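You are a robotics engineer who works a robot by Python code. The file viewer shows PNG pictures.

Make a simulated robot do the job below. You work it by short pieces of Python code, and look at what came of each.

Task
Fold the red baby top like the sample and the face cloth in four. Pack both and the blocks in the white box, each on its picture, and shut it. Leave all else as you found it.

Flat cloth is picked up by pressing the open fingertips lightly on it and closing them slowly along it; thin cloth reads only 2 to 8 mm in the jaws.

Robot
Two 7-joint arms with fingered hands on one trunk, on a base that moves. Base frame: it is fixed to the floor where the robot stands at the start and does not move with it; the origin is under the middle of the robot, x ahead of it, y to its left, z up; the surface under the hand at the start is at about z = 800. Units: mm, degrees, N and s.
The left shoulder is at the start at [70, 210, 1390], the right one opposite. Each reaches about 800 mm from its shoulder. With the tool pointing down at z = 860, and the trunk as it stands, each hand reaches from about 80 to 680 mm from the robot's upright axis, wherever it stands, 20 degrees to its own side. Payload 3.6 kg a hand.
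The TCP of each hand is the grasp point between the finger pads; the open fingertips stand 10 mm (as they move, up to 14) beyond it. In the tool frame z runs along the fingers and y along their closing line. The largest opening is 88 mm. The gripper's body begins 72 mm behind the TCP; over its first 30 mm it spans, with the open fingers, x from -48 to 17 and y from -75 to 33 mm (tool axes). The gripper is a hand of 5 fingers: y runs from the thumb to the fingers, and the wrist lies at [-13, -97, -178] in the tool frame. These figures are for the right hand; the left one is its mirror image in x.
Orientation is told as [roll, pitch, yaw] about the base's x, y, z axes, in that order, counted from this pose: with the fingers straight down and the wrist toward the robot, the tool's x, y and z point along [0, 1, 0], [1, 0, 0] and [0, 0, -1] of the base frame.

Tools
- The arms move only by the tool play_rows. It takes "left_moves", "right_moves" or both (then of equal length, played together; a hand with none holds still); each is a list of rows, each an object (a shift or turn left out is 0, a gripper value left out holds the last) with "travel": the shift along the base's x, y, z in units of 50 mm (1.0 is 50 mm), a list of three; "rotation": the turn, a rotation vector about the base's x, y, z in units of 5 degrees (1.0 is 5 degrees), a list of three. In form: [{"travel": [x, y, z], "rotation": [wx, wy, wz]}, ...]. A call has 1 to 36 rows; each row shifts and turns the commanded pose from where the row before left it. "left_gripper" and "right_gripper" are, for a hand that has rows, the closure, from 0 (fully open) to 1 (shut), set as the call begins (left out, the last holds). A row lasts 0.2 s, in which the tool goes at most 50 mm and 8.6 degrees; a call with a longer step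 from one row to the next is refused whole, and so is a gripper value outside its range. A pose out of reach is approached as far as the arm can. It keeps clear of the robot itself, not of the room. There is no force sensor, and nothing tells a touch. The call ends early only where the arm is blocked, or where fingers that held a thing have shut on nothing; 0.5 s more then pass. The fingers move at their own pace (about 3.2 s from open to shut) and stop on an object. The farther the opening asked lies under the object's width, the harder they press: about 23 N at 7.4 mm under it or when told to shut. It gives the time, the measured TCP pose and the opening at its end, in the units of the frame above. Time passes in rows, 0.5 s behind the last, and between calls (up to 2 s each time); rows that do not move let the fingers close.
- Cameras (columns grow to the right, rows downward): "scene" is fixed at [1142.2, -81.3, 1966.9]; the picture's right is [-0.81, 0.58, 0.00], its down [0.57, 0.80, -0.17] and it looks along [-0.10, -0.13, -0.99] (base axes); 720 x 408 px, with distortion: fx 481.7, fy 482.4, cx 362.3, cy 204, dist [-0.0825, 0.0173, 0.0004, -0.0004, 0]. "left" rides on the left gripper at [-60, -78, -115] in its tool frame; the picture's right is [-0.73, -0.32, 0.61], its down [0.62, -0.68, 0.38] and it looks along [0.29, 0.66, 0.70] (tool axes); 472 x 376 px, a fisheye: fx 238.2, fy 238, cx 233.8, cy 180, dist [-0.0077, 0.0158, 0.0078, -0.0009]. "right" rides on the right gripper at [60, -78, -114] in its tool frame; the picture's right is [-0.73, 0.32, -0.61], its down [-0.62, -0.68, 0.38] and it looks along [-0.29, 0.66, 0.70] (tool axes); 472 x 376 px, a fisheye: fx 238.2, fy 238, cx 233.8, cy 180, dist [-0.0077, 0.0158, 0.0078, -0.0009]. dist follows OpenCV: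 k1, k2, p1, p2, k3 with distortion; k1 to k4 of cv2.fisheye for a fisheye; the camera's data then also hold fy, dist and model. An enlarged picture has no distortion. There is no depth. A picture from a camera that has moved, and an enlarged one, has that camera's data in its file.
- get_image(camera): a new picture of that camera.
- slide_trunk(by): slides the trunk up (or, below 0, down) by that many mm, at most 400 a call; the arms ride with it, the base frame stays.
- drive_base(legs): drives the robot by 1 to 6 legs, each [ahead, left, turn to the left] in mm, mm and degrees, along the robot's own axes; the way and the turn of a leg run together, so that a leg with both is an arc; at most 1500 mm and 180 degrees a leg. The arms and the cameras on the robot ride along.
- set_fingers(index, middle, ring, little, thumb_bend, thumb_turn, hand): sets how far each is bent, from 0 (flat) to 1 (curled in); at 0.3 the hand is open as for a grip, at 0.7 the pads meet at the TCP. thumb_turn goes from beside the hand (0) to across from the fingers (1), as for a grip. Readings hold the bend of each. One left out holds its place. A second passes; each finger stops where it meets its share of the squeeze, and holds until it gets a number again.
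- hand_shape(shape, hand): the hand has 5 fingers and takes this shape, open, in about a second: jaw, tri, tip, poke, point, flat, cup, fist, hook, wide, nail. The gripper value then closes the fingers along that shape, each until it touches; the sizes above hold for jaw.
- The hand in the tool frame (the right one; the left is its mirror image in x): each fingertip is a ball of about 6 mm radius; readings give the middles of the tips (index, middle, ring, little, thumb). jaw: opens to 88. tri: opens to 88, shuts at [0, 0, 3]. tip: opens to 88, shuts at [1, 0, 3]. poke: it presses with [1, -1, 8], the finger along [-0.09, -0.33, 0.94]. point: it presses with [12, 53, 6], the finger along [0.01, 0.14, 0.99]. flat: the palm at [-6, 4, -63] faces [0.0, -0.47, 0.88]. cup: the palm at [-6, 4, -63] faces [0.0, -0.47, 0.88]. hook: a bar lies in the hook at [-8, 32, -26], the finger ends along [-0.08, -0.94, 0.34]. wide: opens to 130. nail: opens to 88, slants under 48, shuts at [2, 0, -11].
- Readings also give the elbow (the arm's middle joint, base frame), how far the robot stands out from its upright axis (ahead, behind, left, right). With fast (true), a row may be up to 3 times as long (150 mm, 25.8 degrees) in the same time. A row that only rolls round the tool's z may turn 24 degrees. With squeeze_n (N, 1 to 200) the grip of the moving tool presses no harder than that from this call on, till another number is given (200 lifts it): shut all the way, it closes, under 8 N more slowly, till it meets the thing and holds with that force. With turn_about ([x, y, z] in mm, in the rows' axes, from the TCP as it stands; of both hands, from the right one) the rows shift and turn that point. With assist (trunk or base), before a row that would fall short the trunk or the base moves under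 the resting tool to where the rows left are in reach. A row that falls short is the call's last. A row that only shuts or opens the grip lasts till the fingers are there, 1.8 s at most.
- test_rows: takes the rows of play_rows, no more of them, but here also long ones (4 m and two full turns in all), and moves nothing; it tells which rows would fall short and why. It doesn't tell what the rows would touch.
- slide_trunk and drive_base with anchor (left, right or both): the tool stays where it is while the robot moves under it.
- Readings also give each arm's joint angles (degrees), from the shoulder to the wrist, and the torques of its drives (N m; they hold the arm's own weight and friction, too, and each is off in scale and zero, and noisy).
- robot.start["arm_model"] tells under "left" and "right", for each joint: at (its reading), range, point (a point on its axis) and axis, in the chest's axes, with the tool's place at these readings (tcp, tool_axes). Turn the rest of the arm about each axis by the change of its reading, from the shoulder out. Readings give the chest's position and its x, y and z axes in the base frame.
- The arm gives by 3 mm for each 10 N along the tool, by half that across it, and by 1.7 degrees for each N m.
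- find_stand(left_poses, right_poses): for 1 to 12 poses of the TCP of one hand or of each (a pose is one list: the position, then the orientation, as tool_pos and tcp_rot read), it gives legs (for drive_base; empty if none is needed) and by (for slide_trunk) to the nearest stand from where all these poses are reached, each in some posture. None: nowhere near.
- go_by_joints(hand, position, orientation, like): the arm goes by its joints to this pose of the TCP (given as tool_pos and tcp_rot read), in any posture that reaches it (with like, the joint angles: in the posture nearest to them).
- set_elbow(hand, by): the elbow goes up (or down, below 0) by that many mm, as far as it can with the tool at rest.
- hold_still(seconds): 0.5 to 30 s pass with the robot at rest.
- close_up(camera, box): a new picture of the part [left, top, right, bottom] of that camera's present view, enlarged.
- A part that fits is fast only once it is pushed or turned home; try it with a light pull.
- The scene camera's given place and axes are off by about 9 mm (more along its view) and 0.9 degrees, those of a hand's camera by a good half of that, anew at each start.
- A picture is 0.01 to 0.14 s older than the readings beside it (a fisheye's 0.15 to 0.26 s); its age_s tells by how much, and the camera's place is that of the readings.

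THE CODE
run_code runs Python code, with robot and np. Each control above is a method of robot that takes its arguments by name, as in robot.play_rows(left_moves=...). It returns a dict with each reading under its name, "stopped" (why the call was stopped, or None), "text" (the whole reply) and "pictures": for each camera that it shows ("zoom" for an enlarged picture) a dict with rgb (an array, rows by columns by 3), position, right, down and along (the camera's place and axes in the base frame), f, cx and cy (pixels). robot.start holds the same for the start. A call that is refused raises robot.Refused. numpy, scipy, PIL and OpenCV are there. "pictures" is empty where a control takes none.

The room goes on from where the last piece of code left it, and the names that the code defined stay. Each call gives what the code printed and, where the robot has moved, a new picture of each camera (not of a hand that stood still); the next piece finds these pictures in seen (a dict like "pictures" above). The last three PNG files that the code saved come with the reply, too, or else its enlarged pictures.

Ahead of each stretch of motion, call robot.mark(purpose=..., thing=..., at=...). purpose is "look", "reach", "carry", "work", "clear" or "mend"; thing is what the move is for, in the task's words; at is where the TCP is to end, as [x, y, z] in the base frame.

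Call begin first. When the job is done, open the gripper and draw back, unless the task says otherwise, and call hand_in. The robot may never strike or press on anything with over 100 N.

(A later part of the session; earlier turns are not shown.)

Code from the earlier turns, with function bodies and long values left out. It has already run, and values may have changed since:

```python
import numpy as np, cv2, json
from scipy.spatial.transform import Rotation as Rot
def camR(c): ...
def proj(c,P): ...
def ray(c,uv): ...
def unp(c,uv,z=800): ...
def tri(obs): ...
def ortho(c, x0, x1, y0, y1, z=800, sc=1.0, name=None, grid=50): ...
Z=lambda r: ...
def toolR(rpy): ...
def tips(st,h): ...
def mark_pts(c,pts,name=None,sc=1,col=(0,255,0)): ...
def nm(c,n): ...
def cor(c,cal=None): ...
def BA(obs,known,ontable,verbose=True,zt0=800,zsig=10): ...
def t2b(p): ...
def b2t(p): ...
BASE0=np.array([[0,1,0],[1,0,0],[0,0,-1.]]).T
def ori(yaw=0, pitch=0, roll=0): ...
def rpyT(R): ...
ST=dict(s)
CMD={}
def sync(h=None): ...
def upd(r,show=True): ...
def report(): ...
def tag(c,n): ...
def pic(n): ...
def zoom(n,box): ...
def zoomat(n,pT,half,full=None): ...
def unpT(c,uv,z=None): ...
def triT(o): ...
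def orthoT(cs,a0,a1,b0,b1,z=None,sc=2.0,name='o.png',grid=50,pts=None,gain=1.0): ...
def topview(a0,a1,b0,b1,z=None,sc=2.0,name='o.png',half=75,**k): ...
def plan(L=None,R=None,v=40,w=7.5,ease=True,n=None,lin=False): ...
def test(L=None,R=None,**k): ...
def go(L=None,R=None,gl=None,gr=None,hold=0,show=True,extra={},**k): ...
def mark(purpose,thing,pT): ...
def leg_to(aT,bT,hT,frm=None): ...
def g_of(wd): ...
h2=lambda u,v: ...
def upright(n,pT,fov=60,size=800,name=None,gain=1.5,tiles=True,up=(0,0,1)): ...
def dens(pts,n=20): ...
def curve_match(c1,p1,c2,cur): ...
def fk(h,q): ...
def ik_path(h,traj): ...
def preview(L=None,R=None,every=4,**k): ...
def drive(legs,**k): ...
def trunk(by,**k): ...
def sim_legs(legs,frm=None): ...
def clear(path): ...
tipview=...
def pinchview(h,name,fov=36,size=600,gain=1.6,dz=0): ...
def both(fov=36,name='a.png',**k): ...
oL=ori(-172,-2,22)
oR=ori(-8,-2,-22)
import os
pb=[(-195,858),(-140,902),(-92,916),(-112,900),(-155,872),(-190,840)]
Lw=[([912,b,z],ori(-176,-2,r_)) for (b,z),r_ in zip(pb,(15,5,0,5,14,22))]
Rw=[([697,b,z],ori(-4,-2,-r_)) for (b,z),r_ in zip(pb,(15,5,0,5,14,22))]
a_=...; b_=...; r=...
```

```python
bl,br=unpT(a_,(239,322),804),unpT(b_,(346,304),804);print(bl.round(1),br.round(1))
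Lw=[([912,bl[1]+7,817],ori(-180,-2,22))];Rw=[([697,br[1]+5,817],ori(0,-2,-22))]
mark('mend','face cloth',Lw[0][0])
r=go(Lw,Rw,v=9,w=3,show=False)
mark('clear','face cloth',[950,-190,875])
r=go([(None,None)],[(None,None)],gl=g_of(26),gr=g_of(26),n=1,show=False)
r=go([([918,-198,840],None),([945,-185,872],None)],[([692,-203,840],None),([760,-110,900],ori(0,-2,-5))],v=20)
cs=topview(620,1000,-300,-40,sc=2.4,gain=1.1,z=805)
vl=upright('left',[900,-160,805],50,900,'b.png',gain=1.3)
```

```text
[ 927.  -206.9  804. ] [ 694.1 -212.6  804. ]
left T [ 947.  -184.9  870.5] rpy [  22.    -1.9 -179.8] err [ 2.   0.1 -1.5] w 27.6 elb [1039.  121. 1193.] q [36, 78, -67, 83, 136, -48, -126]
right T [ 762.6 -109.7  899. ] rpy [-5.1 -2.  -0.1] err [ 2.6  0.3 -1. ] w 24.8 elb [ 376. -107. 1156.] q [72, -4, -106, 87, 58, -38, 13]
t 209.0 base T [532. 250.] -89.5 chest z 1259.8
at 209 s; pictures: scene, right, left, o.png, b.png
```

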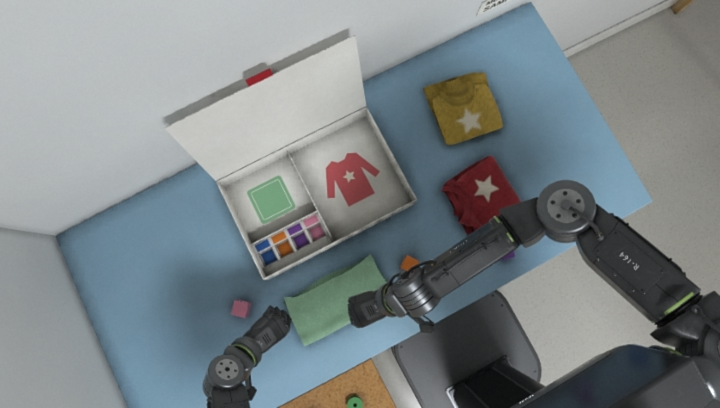

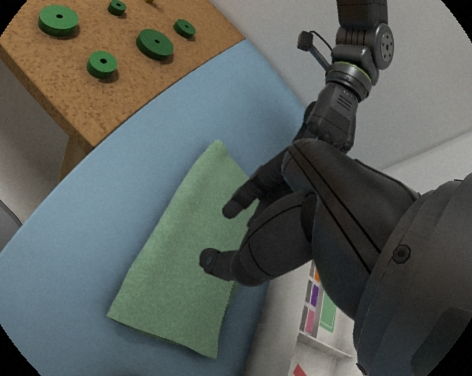

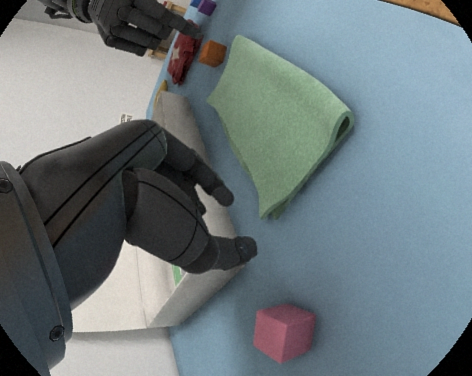

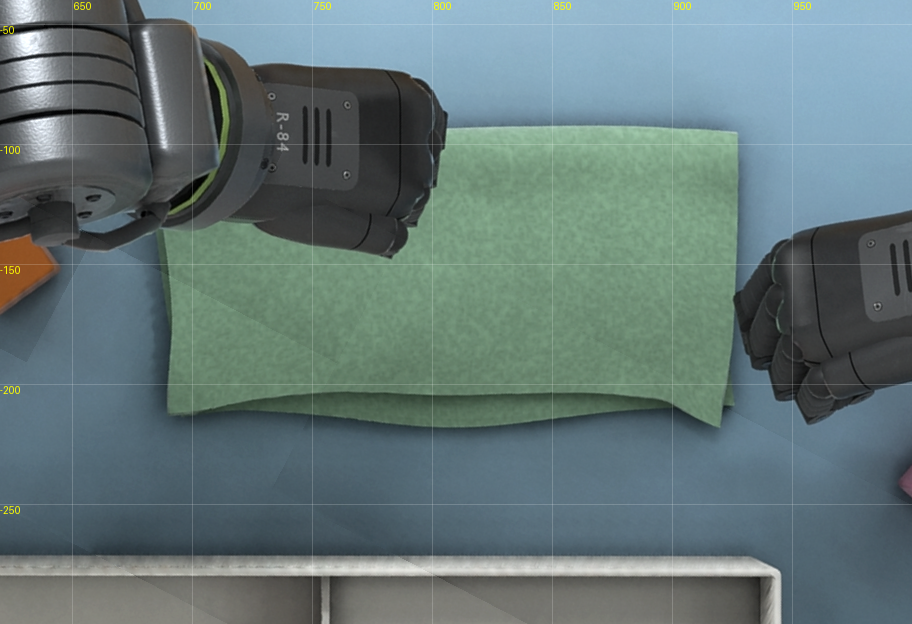

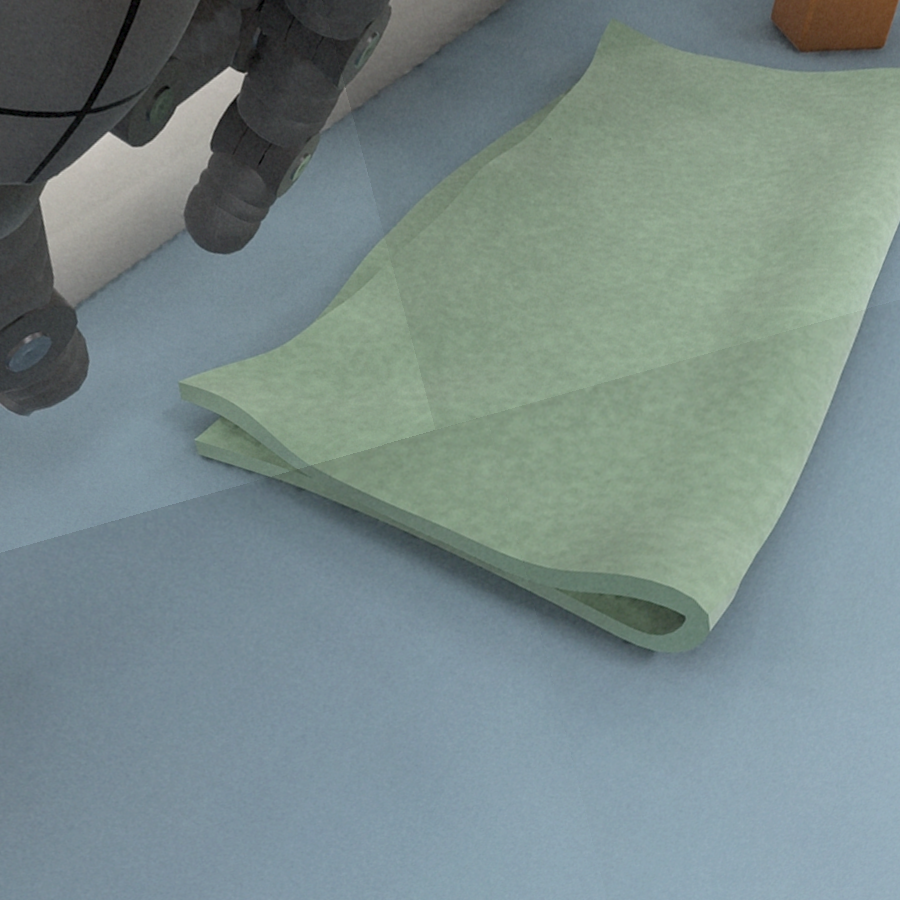

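```python
mark('reach','face cloth',[918,-192,832])
r=robot.slide_trunk(by=-90,anchor='both');upd(r,False);sync()
oL=ori(-180,-8,5);oR=ori(-5,7,-20)
Lw=[([930,-190,858],ori(-180,-6,10)),([918,-191,834],oL)]
Rw=[([890,-108,870],ori(-4,5,-16)),([917,-110,838],oR)]
r=preview(Lw,Rw,v=30,w=8)
if 'every row' in r['text']:
    r=go(Lw,Rw,v=30,w=8,gl=g_of(34),gr=g_of(34),hold=1)
    vl=tipview('left','a.png',zt=806);vr=tipview('right','b.png',zt=808)
```

```text
left 4 q [  44.   79.  -62.   86.  130.  -64. -107.] elb [1043.  116. 1120.] wr [1048. -162. 1030.] 0.0
left 7 q [  45.   71.  -62.   78.  128.  -71. -104.] elb [1029.   88. 1093.] wr [1039. -188.  997.] 0.0
right 4 q [ 76. -23. -98.  67.  59. -52.  11.] elb [ 473.  -82. 1100.] wr [ 762. -102. 1055.] 43.3
right 7 q [ 59. -23. -92.  51.  39. -59.   3.] elb [ 473.  -53. 1032.] wr [ 741. -150.  965.] 198.7
7 rows: right hand would fall short: row 4, 5, 6, 7 (row 4: joint 2 at its end (1 is at the shoulder); short by 15.0 mm and 2.0 degrees; no clear posture reaches the last pose from here; it does with the base 0.0 mm ahead and 100.0 to the left; with assist the robot looks for a place from which the rows are in reach)
left fingertips at the last pose, as now bent (base frame): [[1288.0, -116.0, 833.0], [1315.0, -123.0, 873.0], [1317.0, -137.0, 881.0], [1318.0, -147.0, 886.0], [1326.0, -122.0, 828.0]]
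right fingertips at the last pose, as now bent (base frame): [[1337.0, -44.0, 831.0], [1322.0, -32.0, 878.0], [1318.0, -42.0, 889.0], [1317.0, -50.0, 897.0], [1299.0, -34.0, 838.0]]
at 211 s; pictures: scene
```

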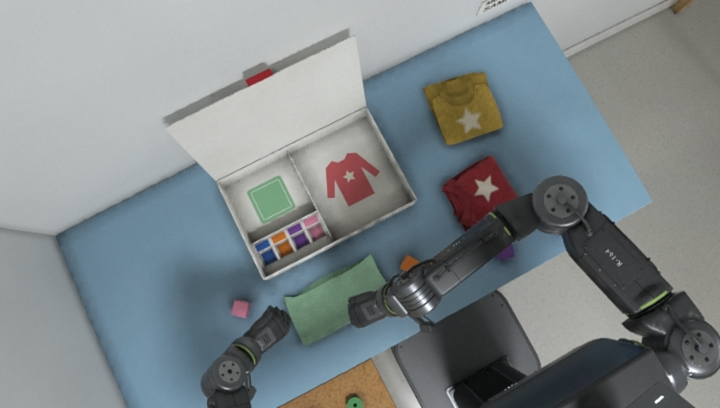

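```python
lg,_=leg_to(520,268,-68);print(lg)
r=drive([lg],anchor='left')
Lw=[([930,-190,858],ori(-180,-6,10)),([918,-191,834],oL)]
Rw=[([915,-95,868],ori(0,5,-16)),([917,-110,838],oR)]
r=preview(Lw,Rw,v=30,w=8)
if 'every row' in r['text']:
    r=go(Lw,Rw,v=30,w=8,gl=g_of(34),gr=g_of(34),hold=1)
    vl=tipview('left','a.png',zt=806);vr=tipview('right','b.png',zt=808)
```

```text
[-20.074720778257777, -8.51561820852264, 21.5]
left T [ 943.5 -187.4  870.3] rpy [ 21.8  -2.2 179.7] err [0. 0. 0.] w 27.6 elb [1006.  157. 1070.] q [62, 46, -66, 68, 113, -71, -108]
right T [864.   15.2 899.1] rpy [-5.1 -2.1 20.9] err [0. 0. 0.] w 24.8 elb [ 501. -138. 1119.] q [81, -3, -99, 95, 66, -45, 15]
t 215.0 base T [525. 268.] -68.5 chest z 1170.1
left 4 q [  64.   39.  -67.   57.  114.  -80. -107.] elb [ 988.  123. 1068.] wr [1048. -162. 1031.] 0.0
left 7 q [  67.   30.  -74.   42.  119.  -81. -109.] elb [ 959.   85. 1067.] wr [1039. -188.  997.] 20.3
right 4 q [  81.  -11. -100.   74.   61.  -50.   17.] elb [ 539. -113. 1117.] wr [ 821.  -55. 1063.] 0.0
right 7 q [  76.  -18. -104.   60.   53.  -53.   23.] elb [ 565.  -84. 1096.] wr [ 846.  -55. 1020.] 0.0
7 rows: every row is in reach
left fingertips at the last pose, as now bent (base frame): [[1289.0, -116.0, 834.0], [1316.0, -123.0, 874.0], [1318.0, -137.0, 881.0], [1318.0, -147.0, 887.0], [1327.0, -122.0, 828.0]]
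right fingertips at the last pose, as now bent (base frame): [[1337.0, -44.0, 832.0], [1322.0, -32.0, 878.0], [1318.0, -42.0, 890.0], [1317.0, -49.0, 898.0], [1299.0, -34.0, 839.0]]
left T [ 918.2 -191.7  833.5] rpy [  5.   -7.9 179.9] err [ 0.2 -0.7 -0.5] w 33.8 elb [ 964.   84. 1086.] q [72, 31, -89, 43, 132, -80, -112]
right T [ 916.7 -109.9  838.2] rpy [-19.9   7.1  -4.8] err [-0.3  0.1  0.2] w 32.6 elb [ 555.  -80. 1068.] q [69, -17, -94, 61, 44, -59, 17]
t 216.9 base T [525. 268.] -68.5 chest z 1170.2
left tips T [[895.1, -191.7, 834.3], [941.0, -192.2, 827.3]]
right tips T [[938.7, -113.4, 832.4], [892.8, -108.5, 839.8]]
at 217 s; pictures: scene, right, left, a.png, b.png
```

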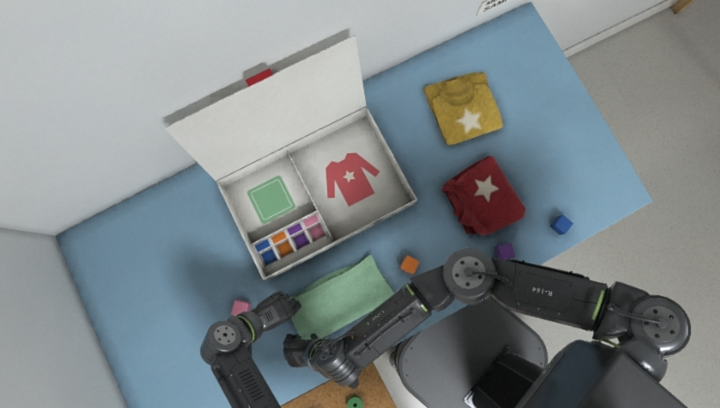

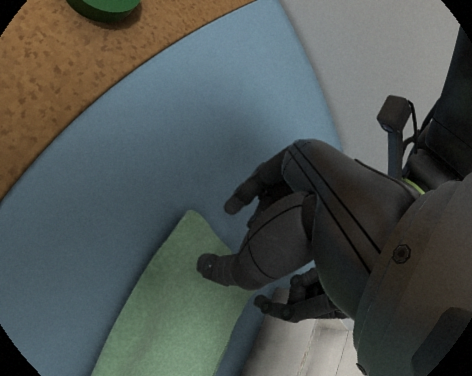

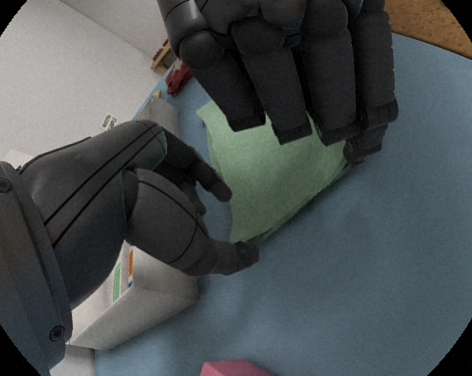

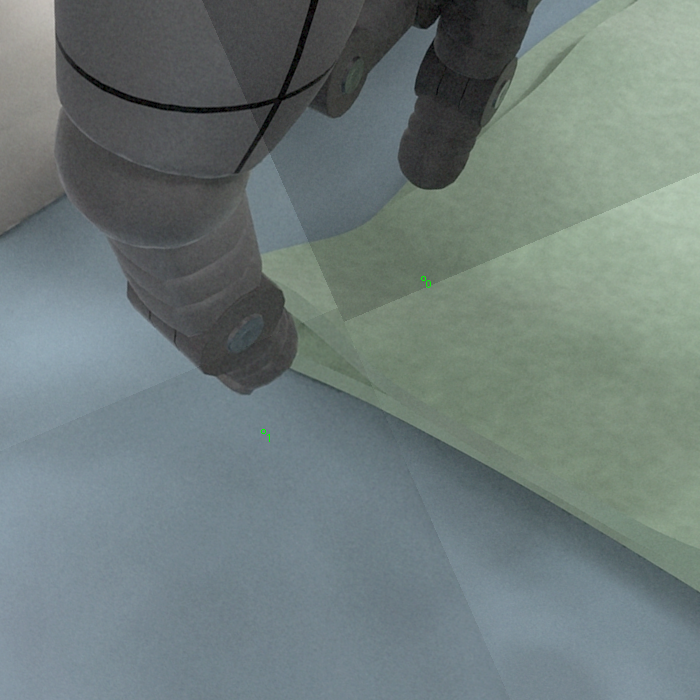

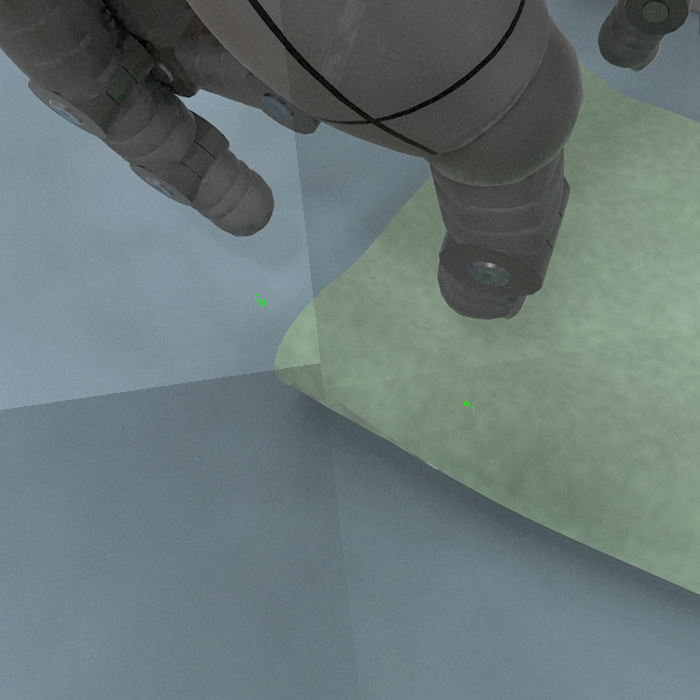

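```python
r=go([([918,-191,809.5],None)],[([919,-112,809.5],None)],v=10,hold=1)
r=go([(None,None)],[(None,None)],gl=1,gr=1,n=1,hold=3)
both(fov=45);
cs=topview(620,1000,-300,-40,sc=2.4,gain=1.1,z=805)
```

```text
left T [ 918.3 -191.1  813.4] rpy [  5.1  -7.6 180. ] err [ 0.3 -0.1  3.9] w 32.8 elb [ 951.   76. 1075.] q [70, 28, -89, 38, 131, -81, -115]
right T [ 919.2 -111.2  812.8] rpy [-20.1   6.7  -4.8] err [0.2 0.8 3.3] w 34.2 elb [ 558.  -65. 1048.] q [64, -18, -92, 56, 39, -56, 14]
t 218.4 base T [525. 268.] -68.5 chest z 1170.9
left T [ 917.3 -190.6  813. ] rpy [  5.   -8.1 179.9] err [-0.7  0.4  3.5] w 0.0 elb [ 951.   76. 1074.] q [70, 28, -88, 37, 131, -81, -115]
right T [ 918.6 -111.6  811.9] rpy [-20.1   7.1  -4.8] err [-0.4  0.4  2.4] w 0.0 elb [ 559.  -65. 1048.] q [64, -18, -92, 55, 40, -57, 14]
t 222.1 base T [524. 268.] -68.5 chest z 1170.8
at 222 s; pictures: scene, right, left, a.png, o.png
```

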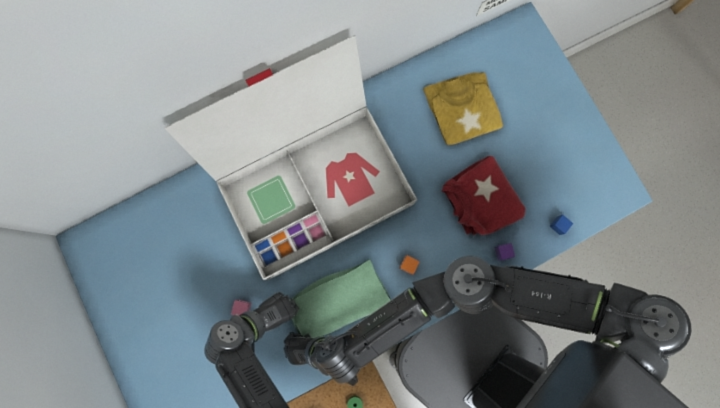

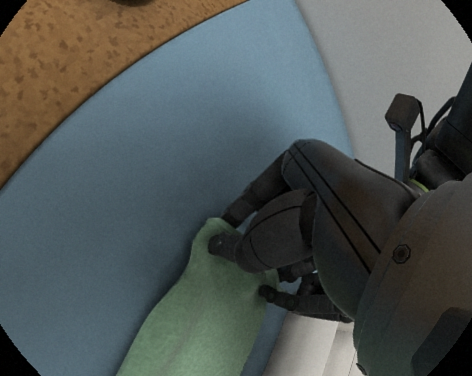

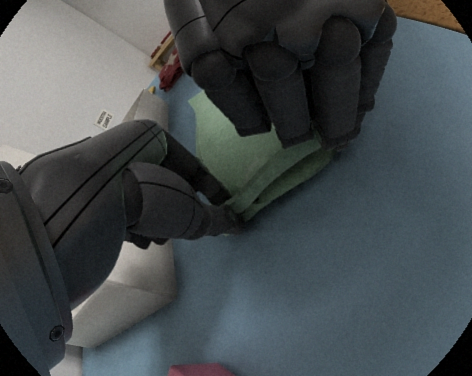

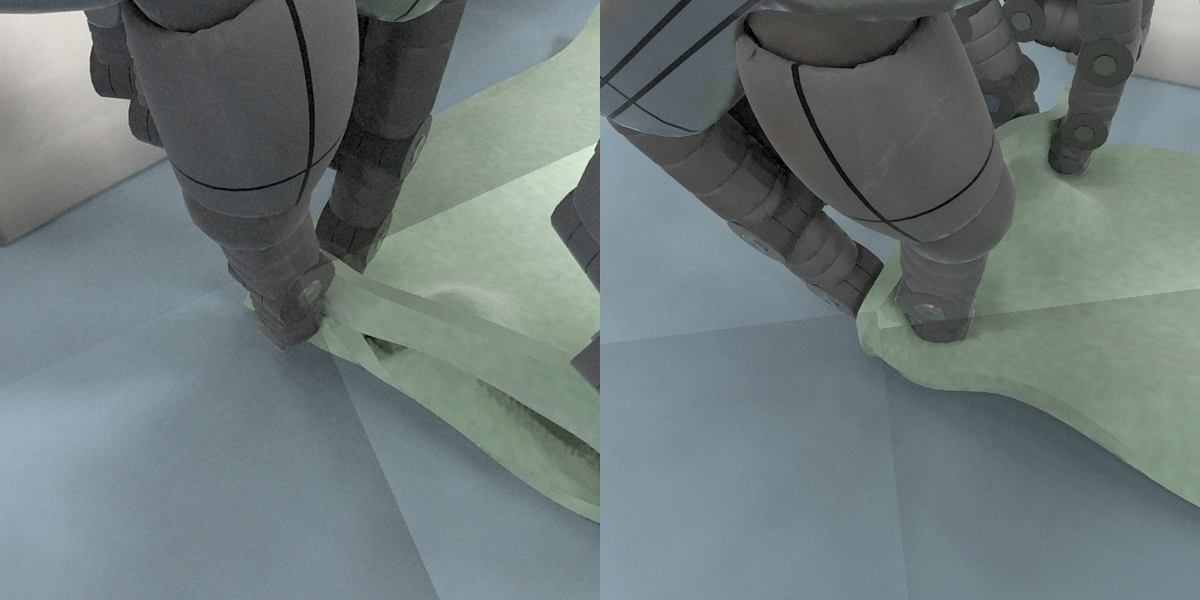

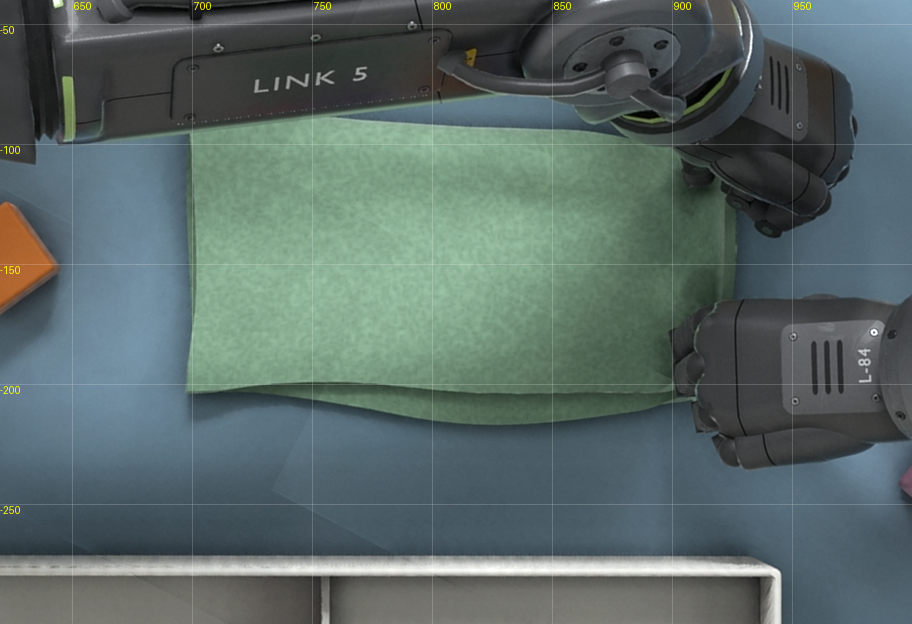

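```python
mark('work','face cloth',[902,-190,856])
r=go([([914,-191,832],None),([902,-190,856],ori(-176,0,8))],[([915,-112,832],None),([902,-111,856],ori(-5,0,-20))],v=12,hold=1)
both(fov=55,dz=-12);
```

```text
left T [ 901.5 -190.1  856.6] rpy [   8.1    0.  -176. ] err [-0.5 -0.1  0.6] w 0.0 elb [ 995.  114. 1115.] q [78, 40, -95, 67, 125, -65, -96]
right T [ 902.1 -111.1  856.2] rpy [-20.2   0.2  -4.8] err [ 0.1 -0.1  0.2] w 0.0 elb [ 520. -101. 1051.] q [66, -9, -89, 75, 34, -60, 22]
t 223.8 base T [525. 268.] -68.5 chest z 1169.9
at 224 s; pictures: scene, right, left, a.png
```

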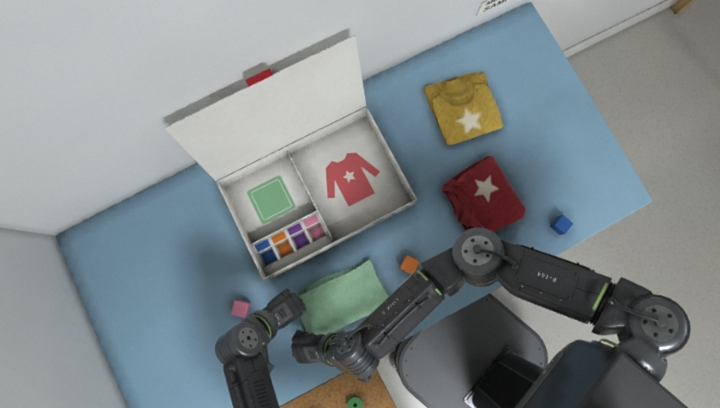

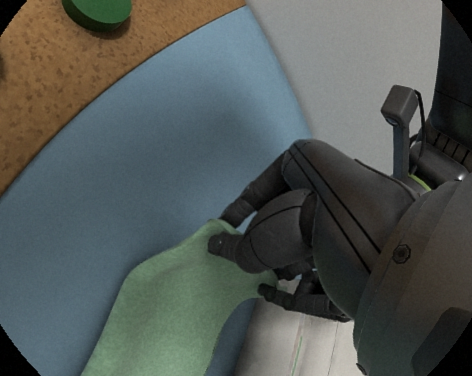

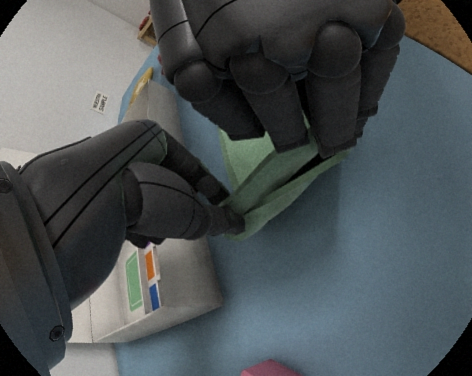

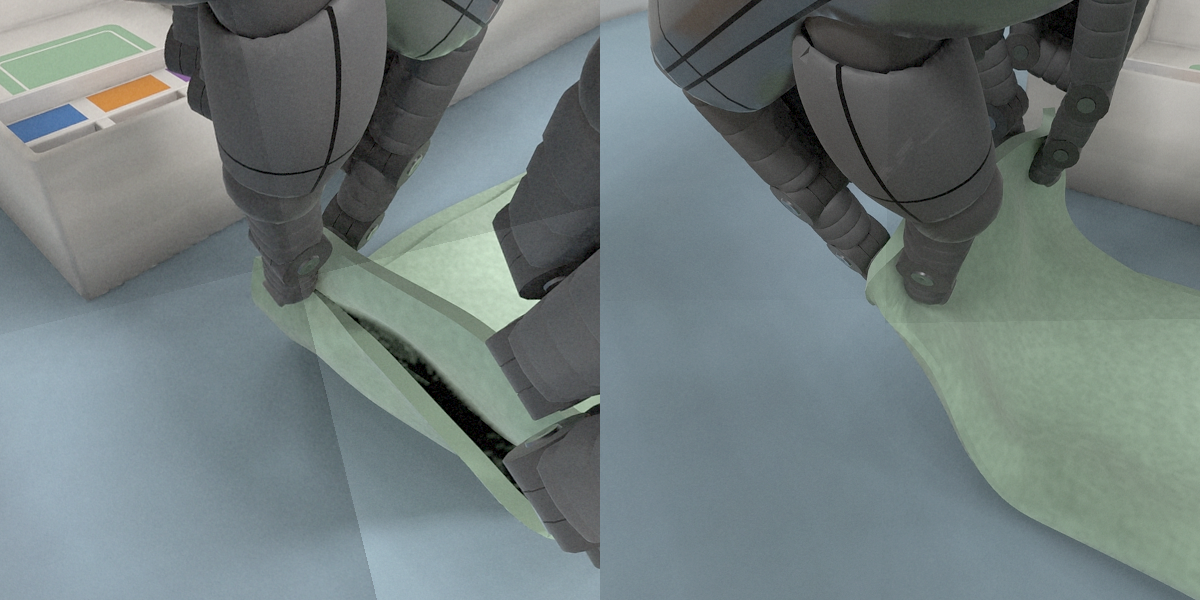

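```python
Lw=[([862,-189,890],ori(-174,5,10)),([815,-188,906],ori(-174,10,10)),([765,-187,874],ori(-176,14,10)),([730,-186,828],ori(-178,16,10))]
Rw=[([862,-110,890],ori(-4,-5,-20)),([815,-108,906],ori(-3,-10,-20)),([765,-106,874],ori(-2,-14,-20)),([730,-105,830],ori(-2,-16,-20))]
r=preview(Lw,Rw,v=15)
if 'every row' in r['text']:
    mark('work','face cloth',[730,-186,828])
    r=go(Lw,Rw,v=15,hold=1)
    both(fov=70,dz=-12);
    cs=topview(620,900,-280,-40,sc=3,gain=1.1,z=810)
```

```text
left 4 q [ 82.  42. -95.  81. 115. -60. -80.] elb [1003.  118. 1133.] wr [ 942. -162. 1074.] 0.0
left 8 q [ 85.  38. -96.  89. 105. -59. -64.] elb [ 991.   99. 1143.] wr [ 869. -163. 1097.] 0.0
left 12 q [ 82.  31. -98.  91.  96. -57. -56.] elb [ 968.   73. 1129.] wr [ 809. -165. 1065.] 0.0
left 16 q [  79.   26. -101.   88.   91.  -54.  -54.] elb [ 946.   56. 1108.] wr [ 774. -166. 1025.] 0.0
right 4 q [ 67.   2. -88.  92.  31. -62.  27.] elb [ 474. -132. 1053.] wr [ 756.  -53. 1052.] 0.0
right 8 q [ 66.  14. -88. 109.  26. -62.  32.] elb [ 409. -151. 1048.] wr [ 684.  -53. 1056.] 0.0
right 12 q [ 61.  25. -91. 117.  15. -55.  36.] elb [ 350. -147. 1027.] wr [ 626.  -52. 1012.] 0.0
right 16 q [ 56.  30. -95. 118.   5. -49.  40.] elb [ 314. -135. 1011.] wr [591. -51. 968.] 0.0
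16 rows: every row is in reach
left fingertips at the last pose, as now bent (base frame): [[1113.0, -83.0, 821.0], [1110.0, -82.0, 876.0], [1109.0, -94.0, 885.0], [1107.0, -103.0, 890.0], [1125.0, -87.0, 826.0]]
right fingertips at the last pose, as now bent (base frame): [[1139.0, -5.0, 827.0], [1122.0, 8.0, 876.0], [1115.0, -2.0, 886.0], [1111.0, -9.0, 892.0], [1127.0, -5.0, 826.0]]
left T [ 729.6 -186.1  827.9] rpy [  10.    16.  -178.1] err [-0.4 -0.1 -0.1] w 0.0 elb [ 942.   47. 1139.] q [86, 24, -110, 89, 98, -47, -54]
right T [ 730.2 -104.4  830.3] rpy [-20.3 -16.2  -2.1] err [0.2 0.6 0.3] w 0.0 elb [ 309. -124.  995.] q [51, 30, -90, 118, 5, -50, 36]
t 228.5 base T [525. 268.] -68.5 chest z 1170.3
at 229 s; pictures: scene, right, left, a.png, o.png
```

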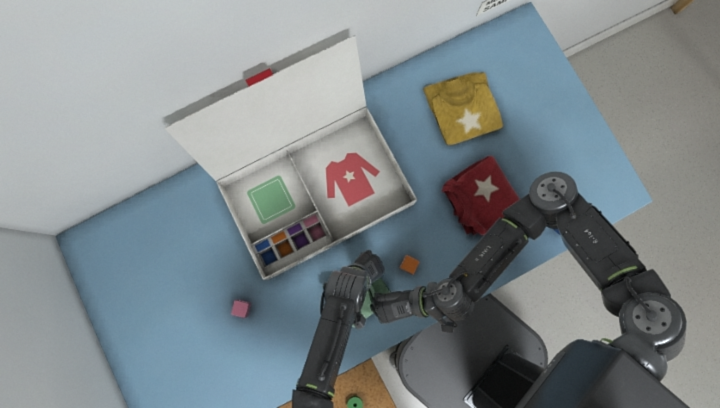

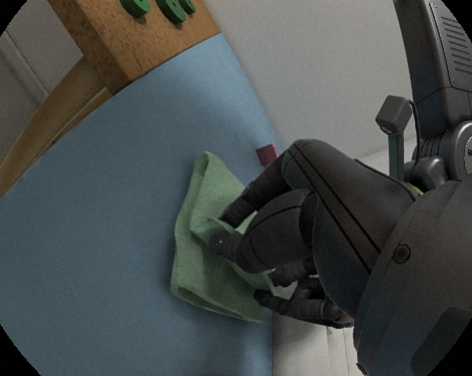

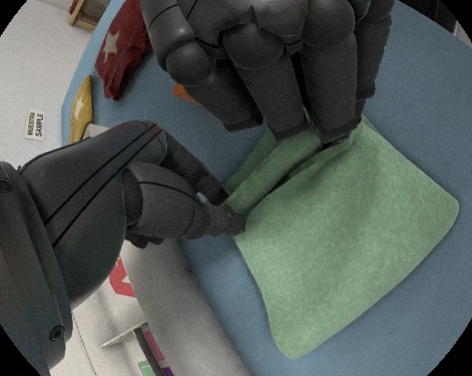

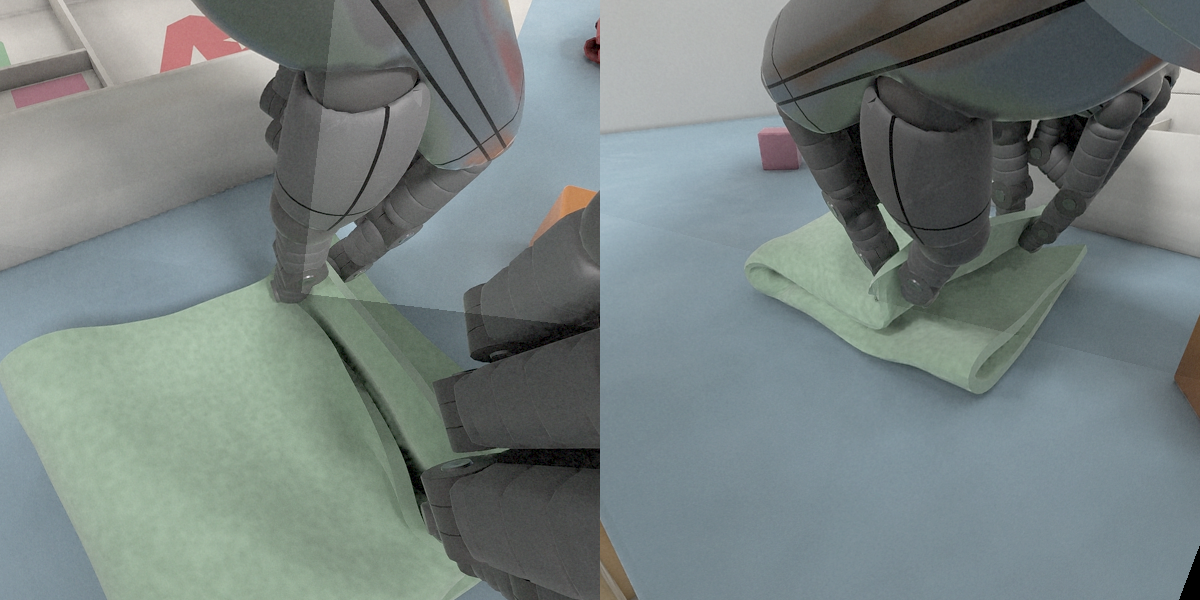

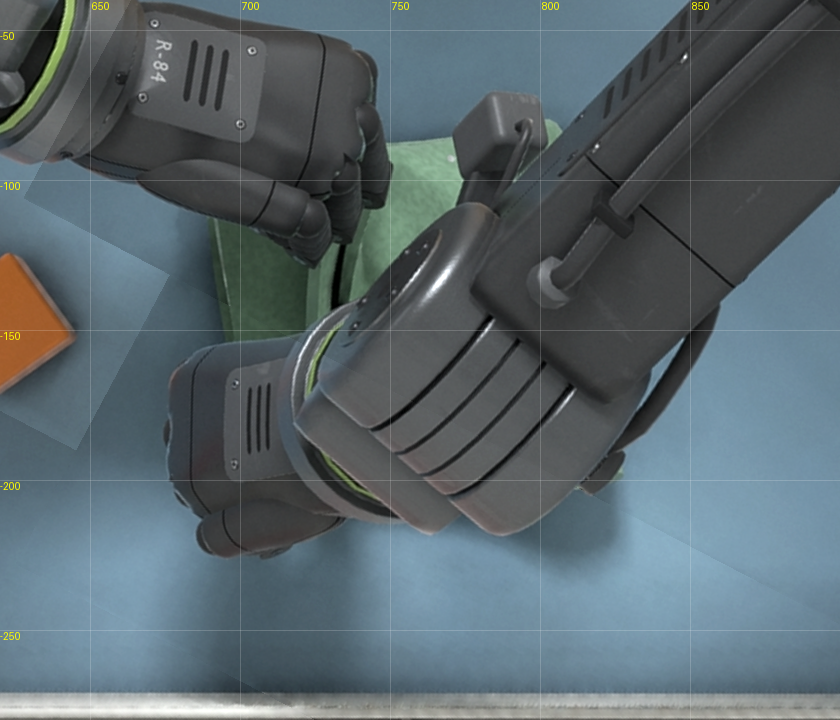

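```python
Lc=pic('left');Rc=pic('right')
orthoT(Lc,640,880,-260,-40,z=810,sc=3,name='a.png',gain=1.2,grid=25)
a_=upright('right',[740,-130,810],60,900,None,gain=1.3)
orthoT(a_,640,880,-260,-40,z=806,sc=3,name='b.png',gain=1.0,grid=25);
```

```text
at 229 s; pictures: a.png, b.png
```

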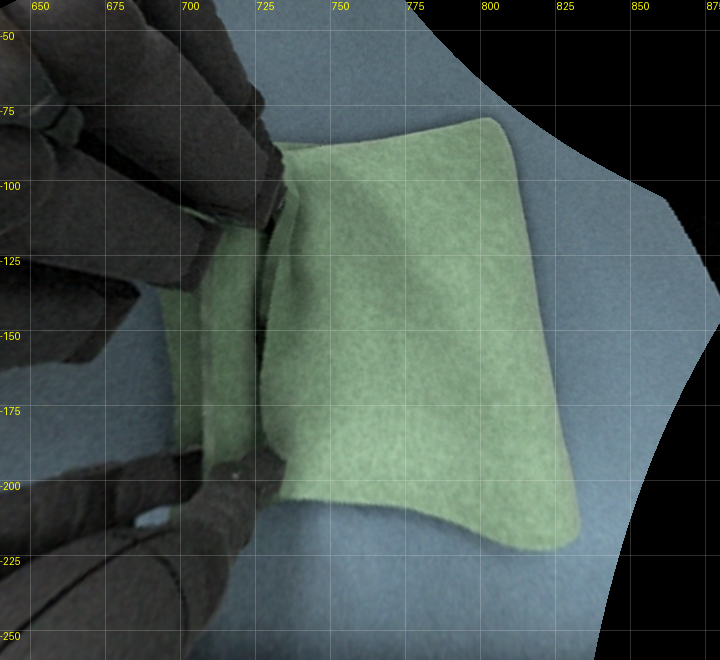

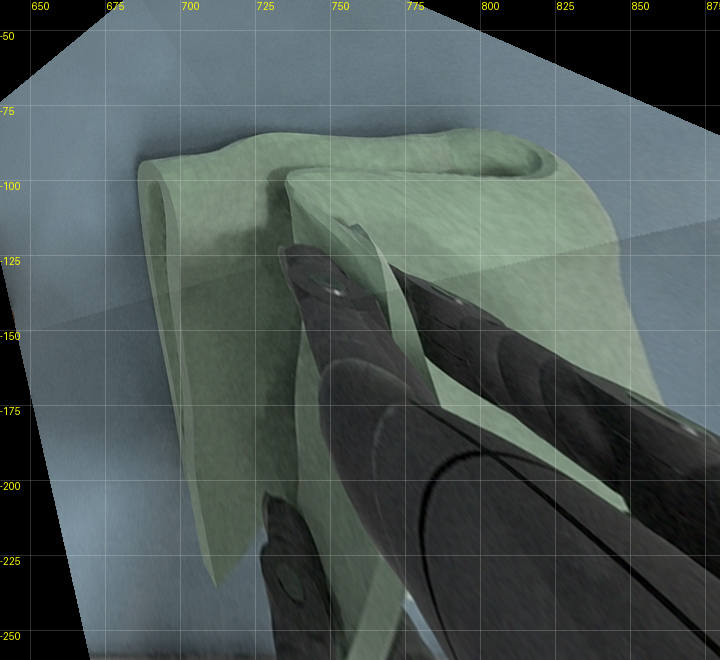

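```python
mark('work','face cloth',[720,-193,828])
r=go([([720,-193,828],ori(-172,18,10))],[([712,-110,831],ori(5,-18,-20))],v=8,w=3,show=False)
mark('clear','face cloth',[830,-190,900])
r=go([(None,None)],[(None,None)],gl=g_of(26),gr=g_of(26),n=1,show=False)
r=go([([716,-194,850],None),([760,-200,895],ori(-160,8,8)),([900,-150,930],ori(-120,0,0))],[([708,-109,853],None),([670,-90,895],ori(-10,-12,-12)),([600,-60,930],ori(-45,0,0))],v=30)
cs=topview(620,900,-280,-40,sc=3,gain=1.1,z=812)
vl=upright('left',[760,-150,810],45,800,'b.png',gain=1.3)
vr=upright('right',[760,-150,810],45,800,'c.png',gain=1.3)
```

```text
left T [ 836.7 -182.2  922.4] rpy [   3.9    2.5 -137.1] err [-63.3 -32.2  -7.6] w 27.2 elb [1016.  139. 1180.] q [95, 46, -108, 98, 101, -42, -24]
right T [631.  -72.4 919.8] rpy [ -4.9  -6.9 -28.5] err [ 31.  -12.4 -10.2] w 26.8 elb [ 270. -148. 1054.] q [62, 40, -86, 144, 25, -81, 61]
t 233.5 base T [525. 268.] -68.5 chest z 1169.6
at 234 s; pictures: scene, right, left, o.png, b.png, c.png
```

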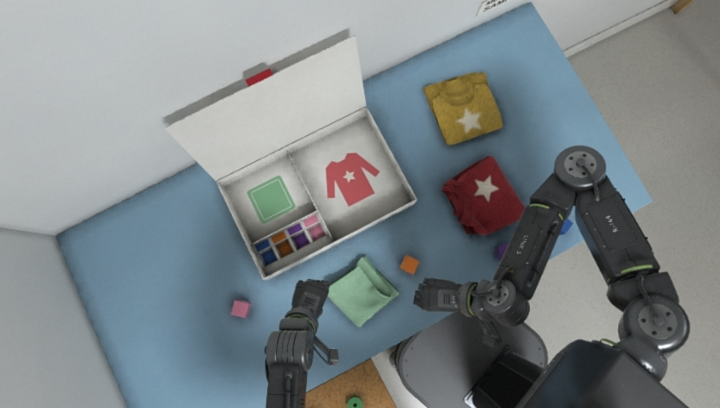

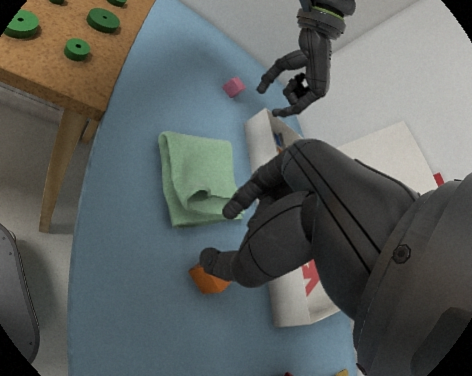

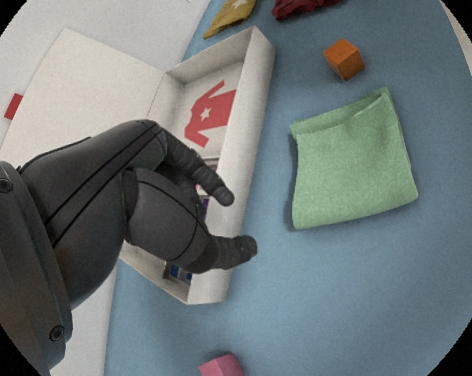

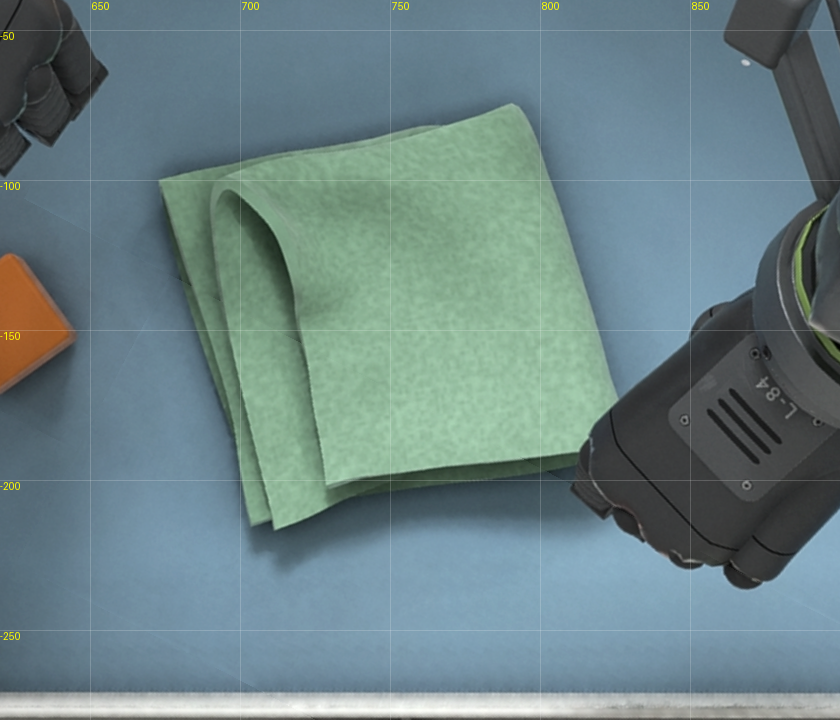

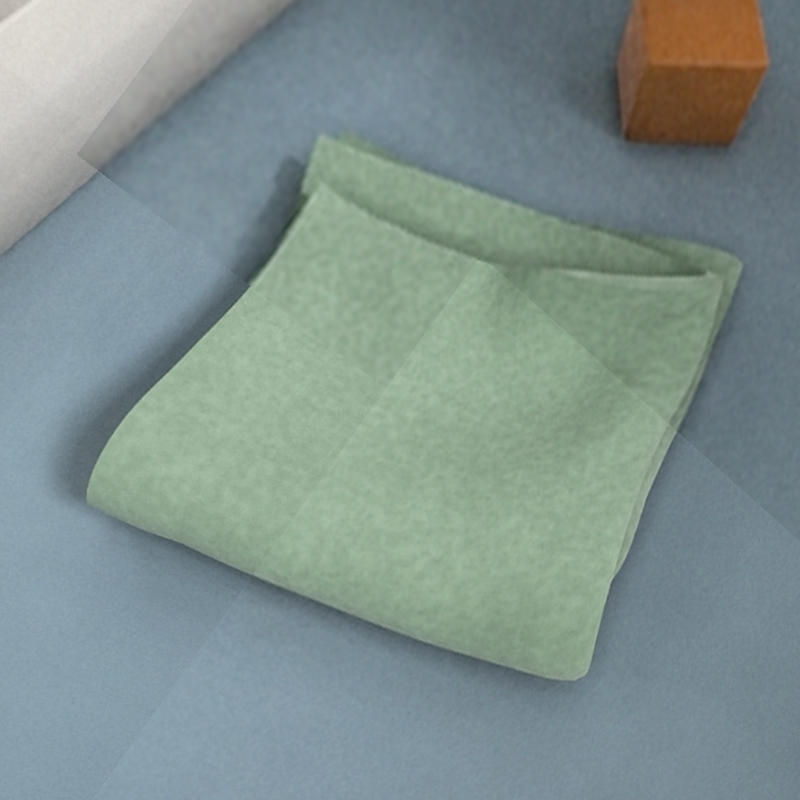

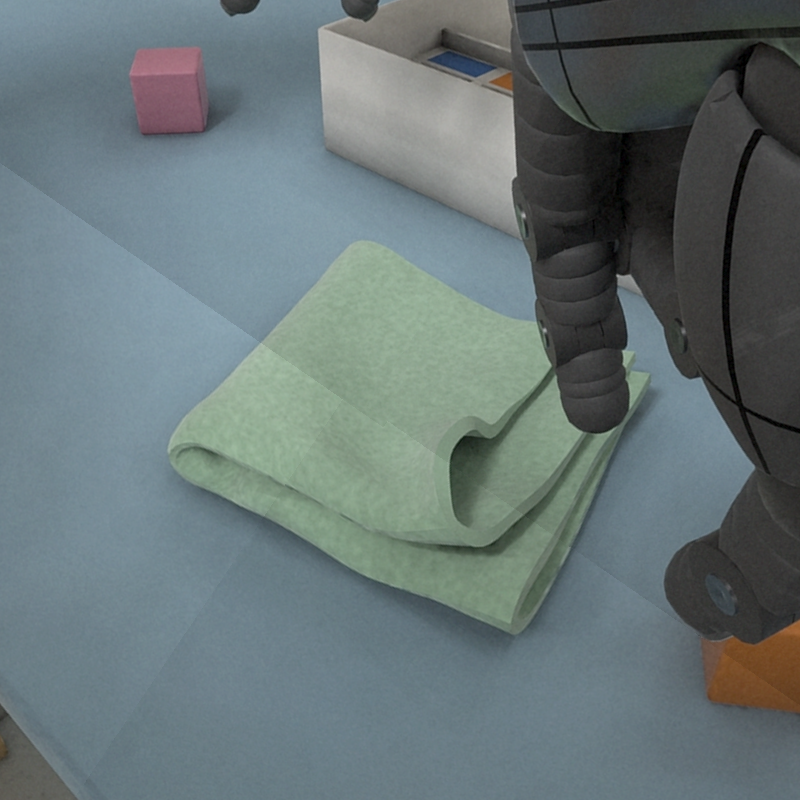

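```python
sync()
_go=go
def go(L=None,R=None,**k):
    r=_go(L,R,**k)
    for h,w_ in (('left',L),('right',R)):
        if w_ and np.linalg.norm(np.array(ST[h+'_tool_pos'])-CMD[h][0])>12:
            print('FELL SHORT',h,r['text'].splitlines()[-1][:300]);sync()
    return r
csb=topview(510,960,-560,-250,sc=2.4,gain=1.0,z=803,name='a.png',grid=25)
orthoT(csb,720,950,-380,-260,z=831,sc=5,name='b.png',grid=10)
def pose(pT,R): return [*t2b(pT).round(1).tolist(),*Rot.from_matrix(R@BASE0.T).as_euler('xyz',degrees=True).round(1).tolist()]
r=robot.find_stand(left_poses=[pose([800,-138,812],ori(16)),pose([840,-485,825],ori(-90,-25))]);print(r['text'])
```

```text
legs: [[150.0, -75.0, 0.0]]
by: -100.0
at 234 s; pictures: scene, a.png, b.png
```

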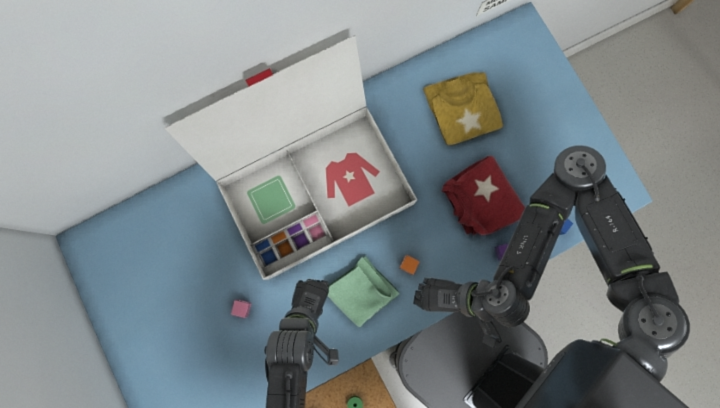

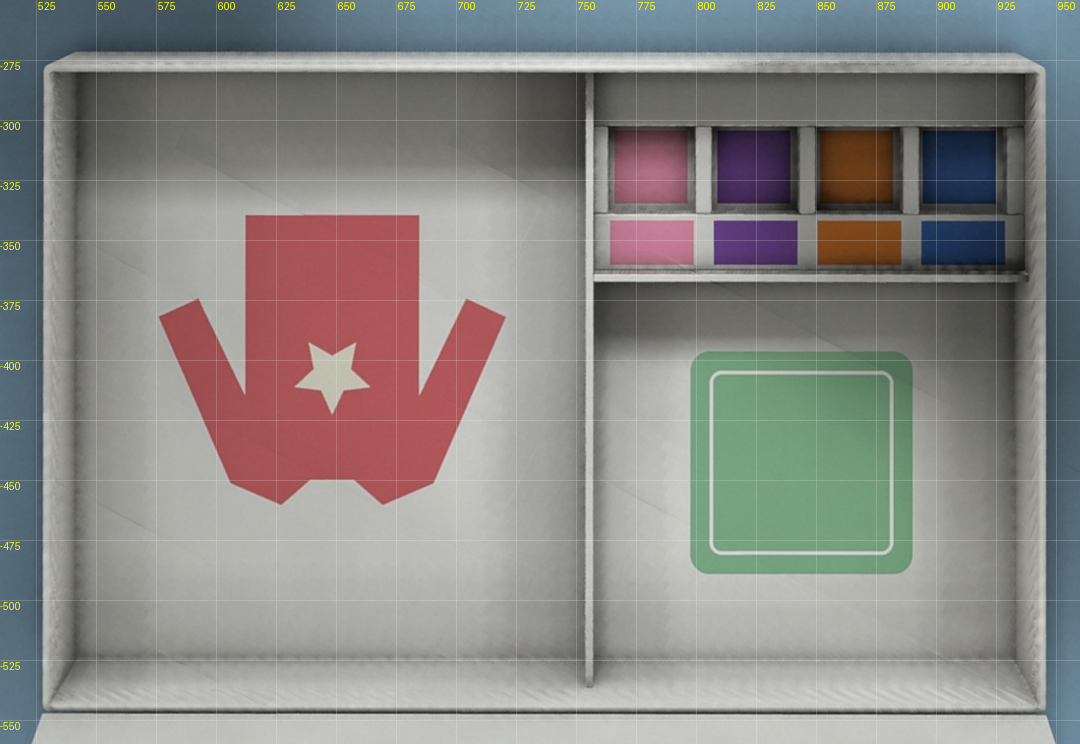

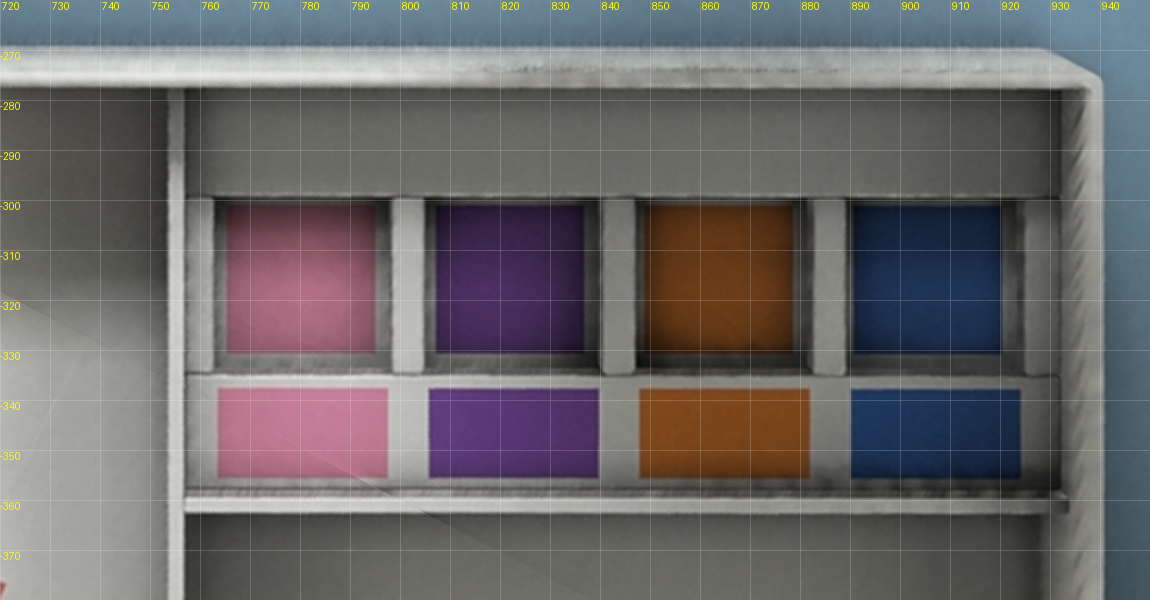

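```python
mark('reach','face cloth',[690,-385,922])
lg,_=leg_to(528,155,-88);print(lg);r=drive([lg])
```

```text
[111.6032257323782, -19.661774065748094, -19.5]
left T [ 674.3 -373.7  922. ] rpy [   3.8    2.6 -156.3] err [0. 0. 0.] w 27.2 elb [ 949. -128. 1180.] q [95, 46, -108, 98, 101, -42, -24]
right T [ 516.5 -202.   919.8] rpy [ -4.8  -6.7 -47.6] err [0. 0. 0.] w 26.8 elb [ 152. -155. 1054.] q [63, 40, -86, 144, 26, -81, 60]
t 235.4 base T [524. 159.] -87.7 chest z 1169.6
at 235 s; pictures: scene, right, left
```

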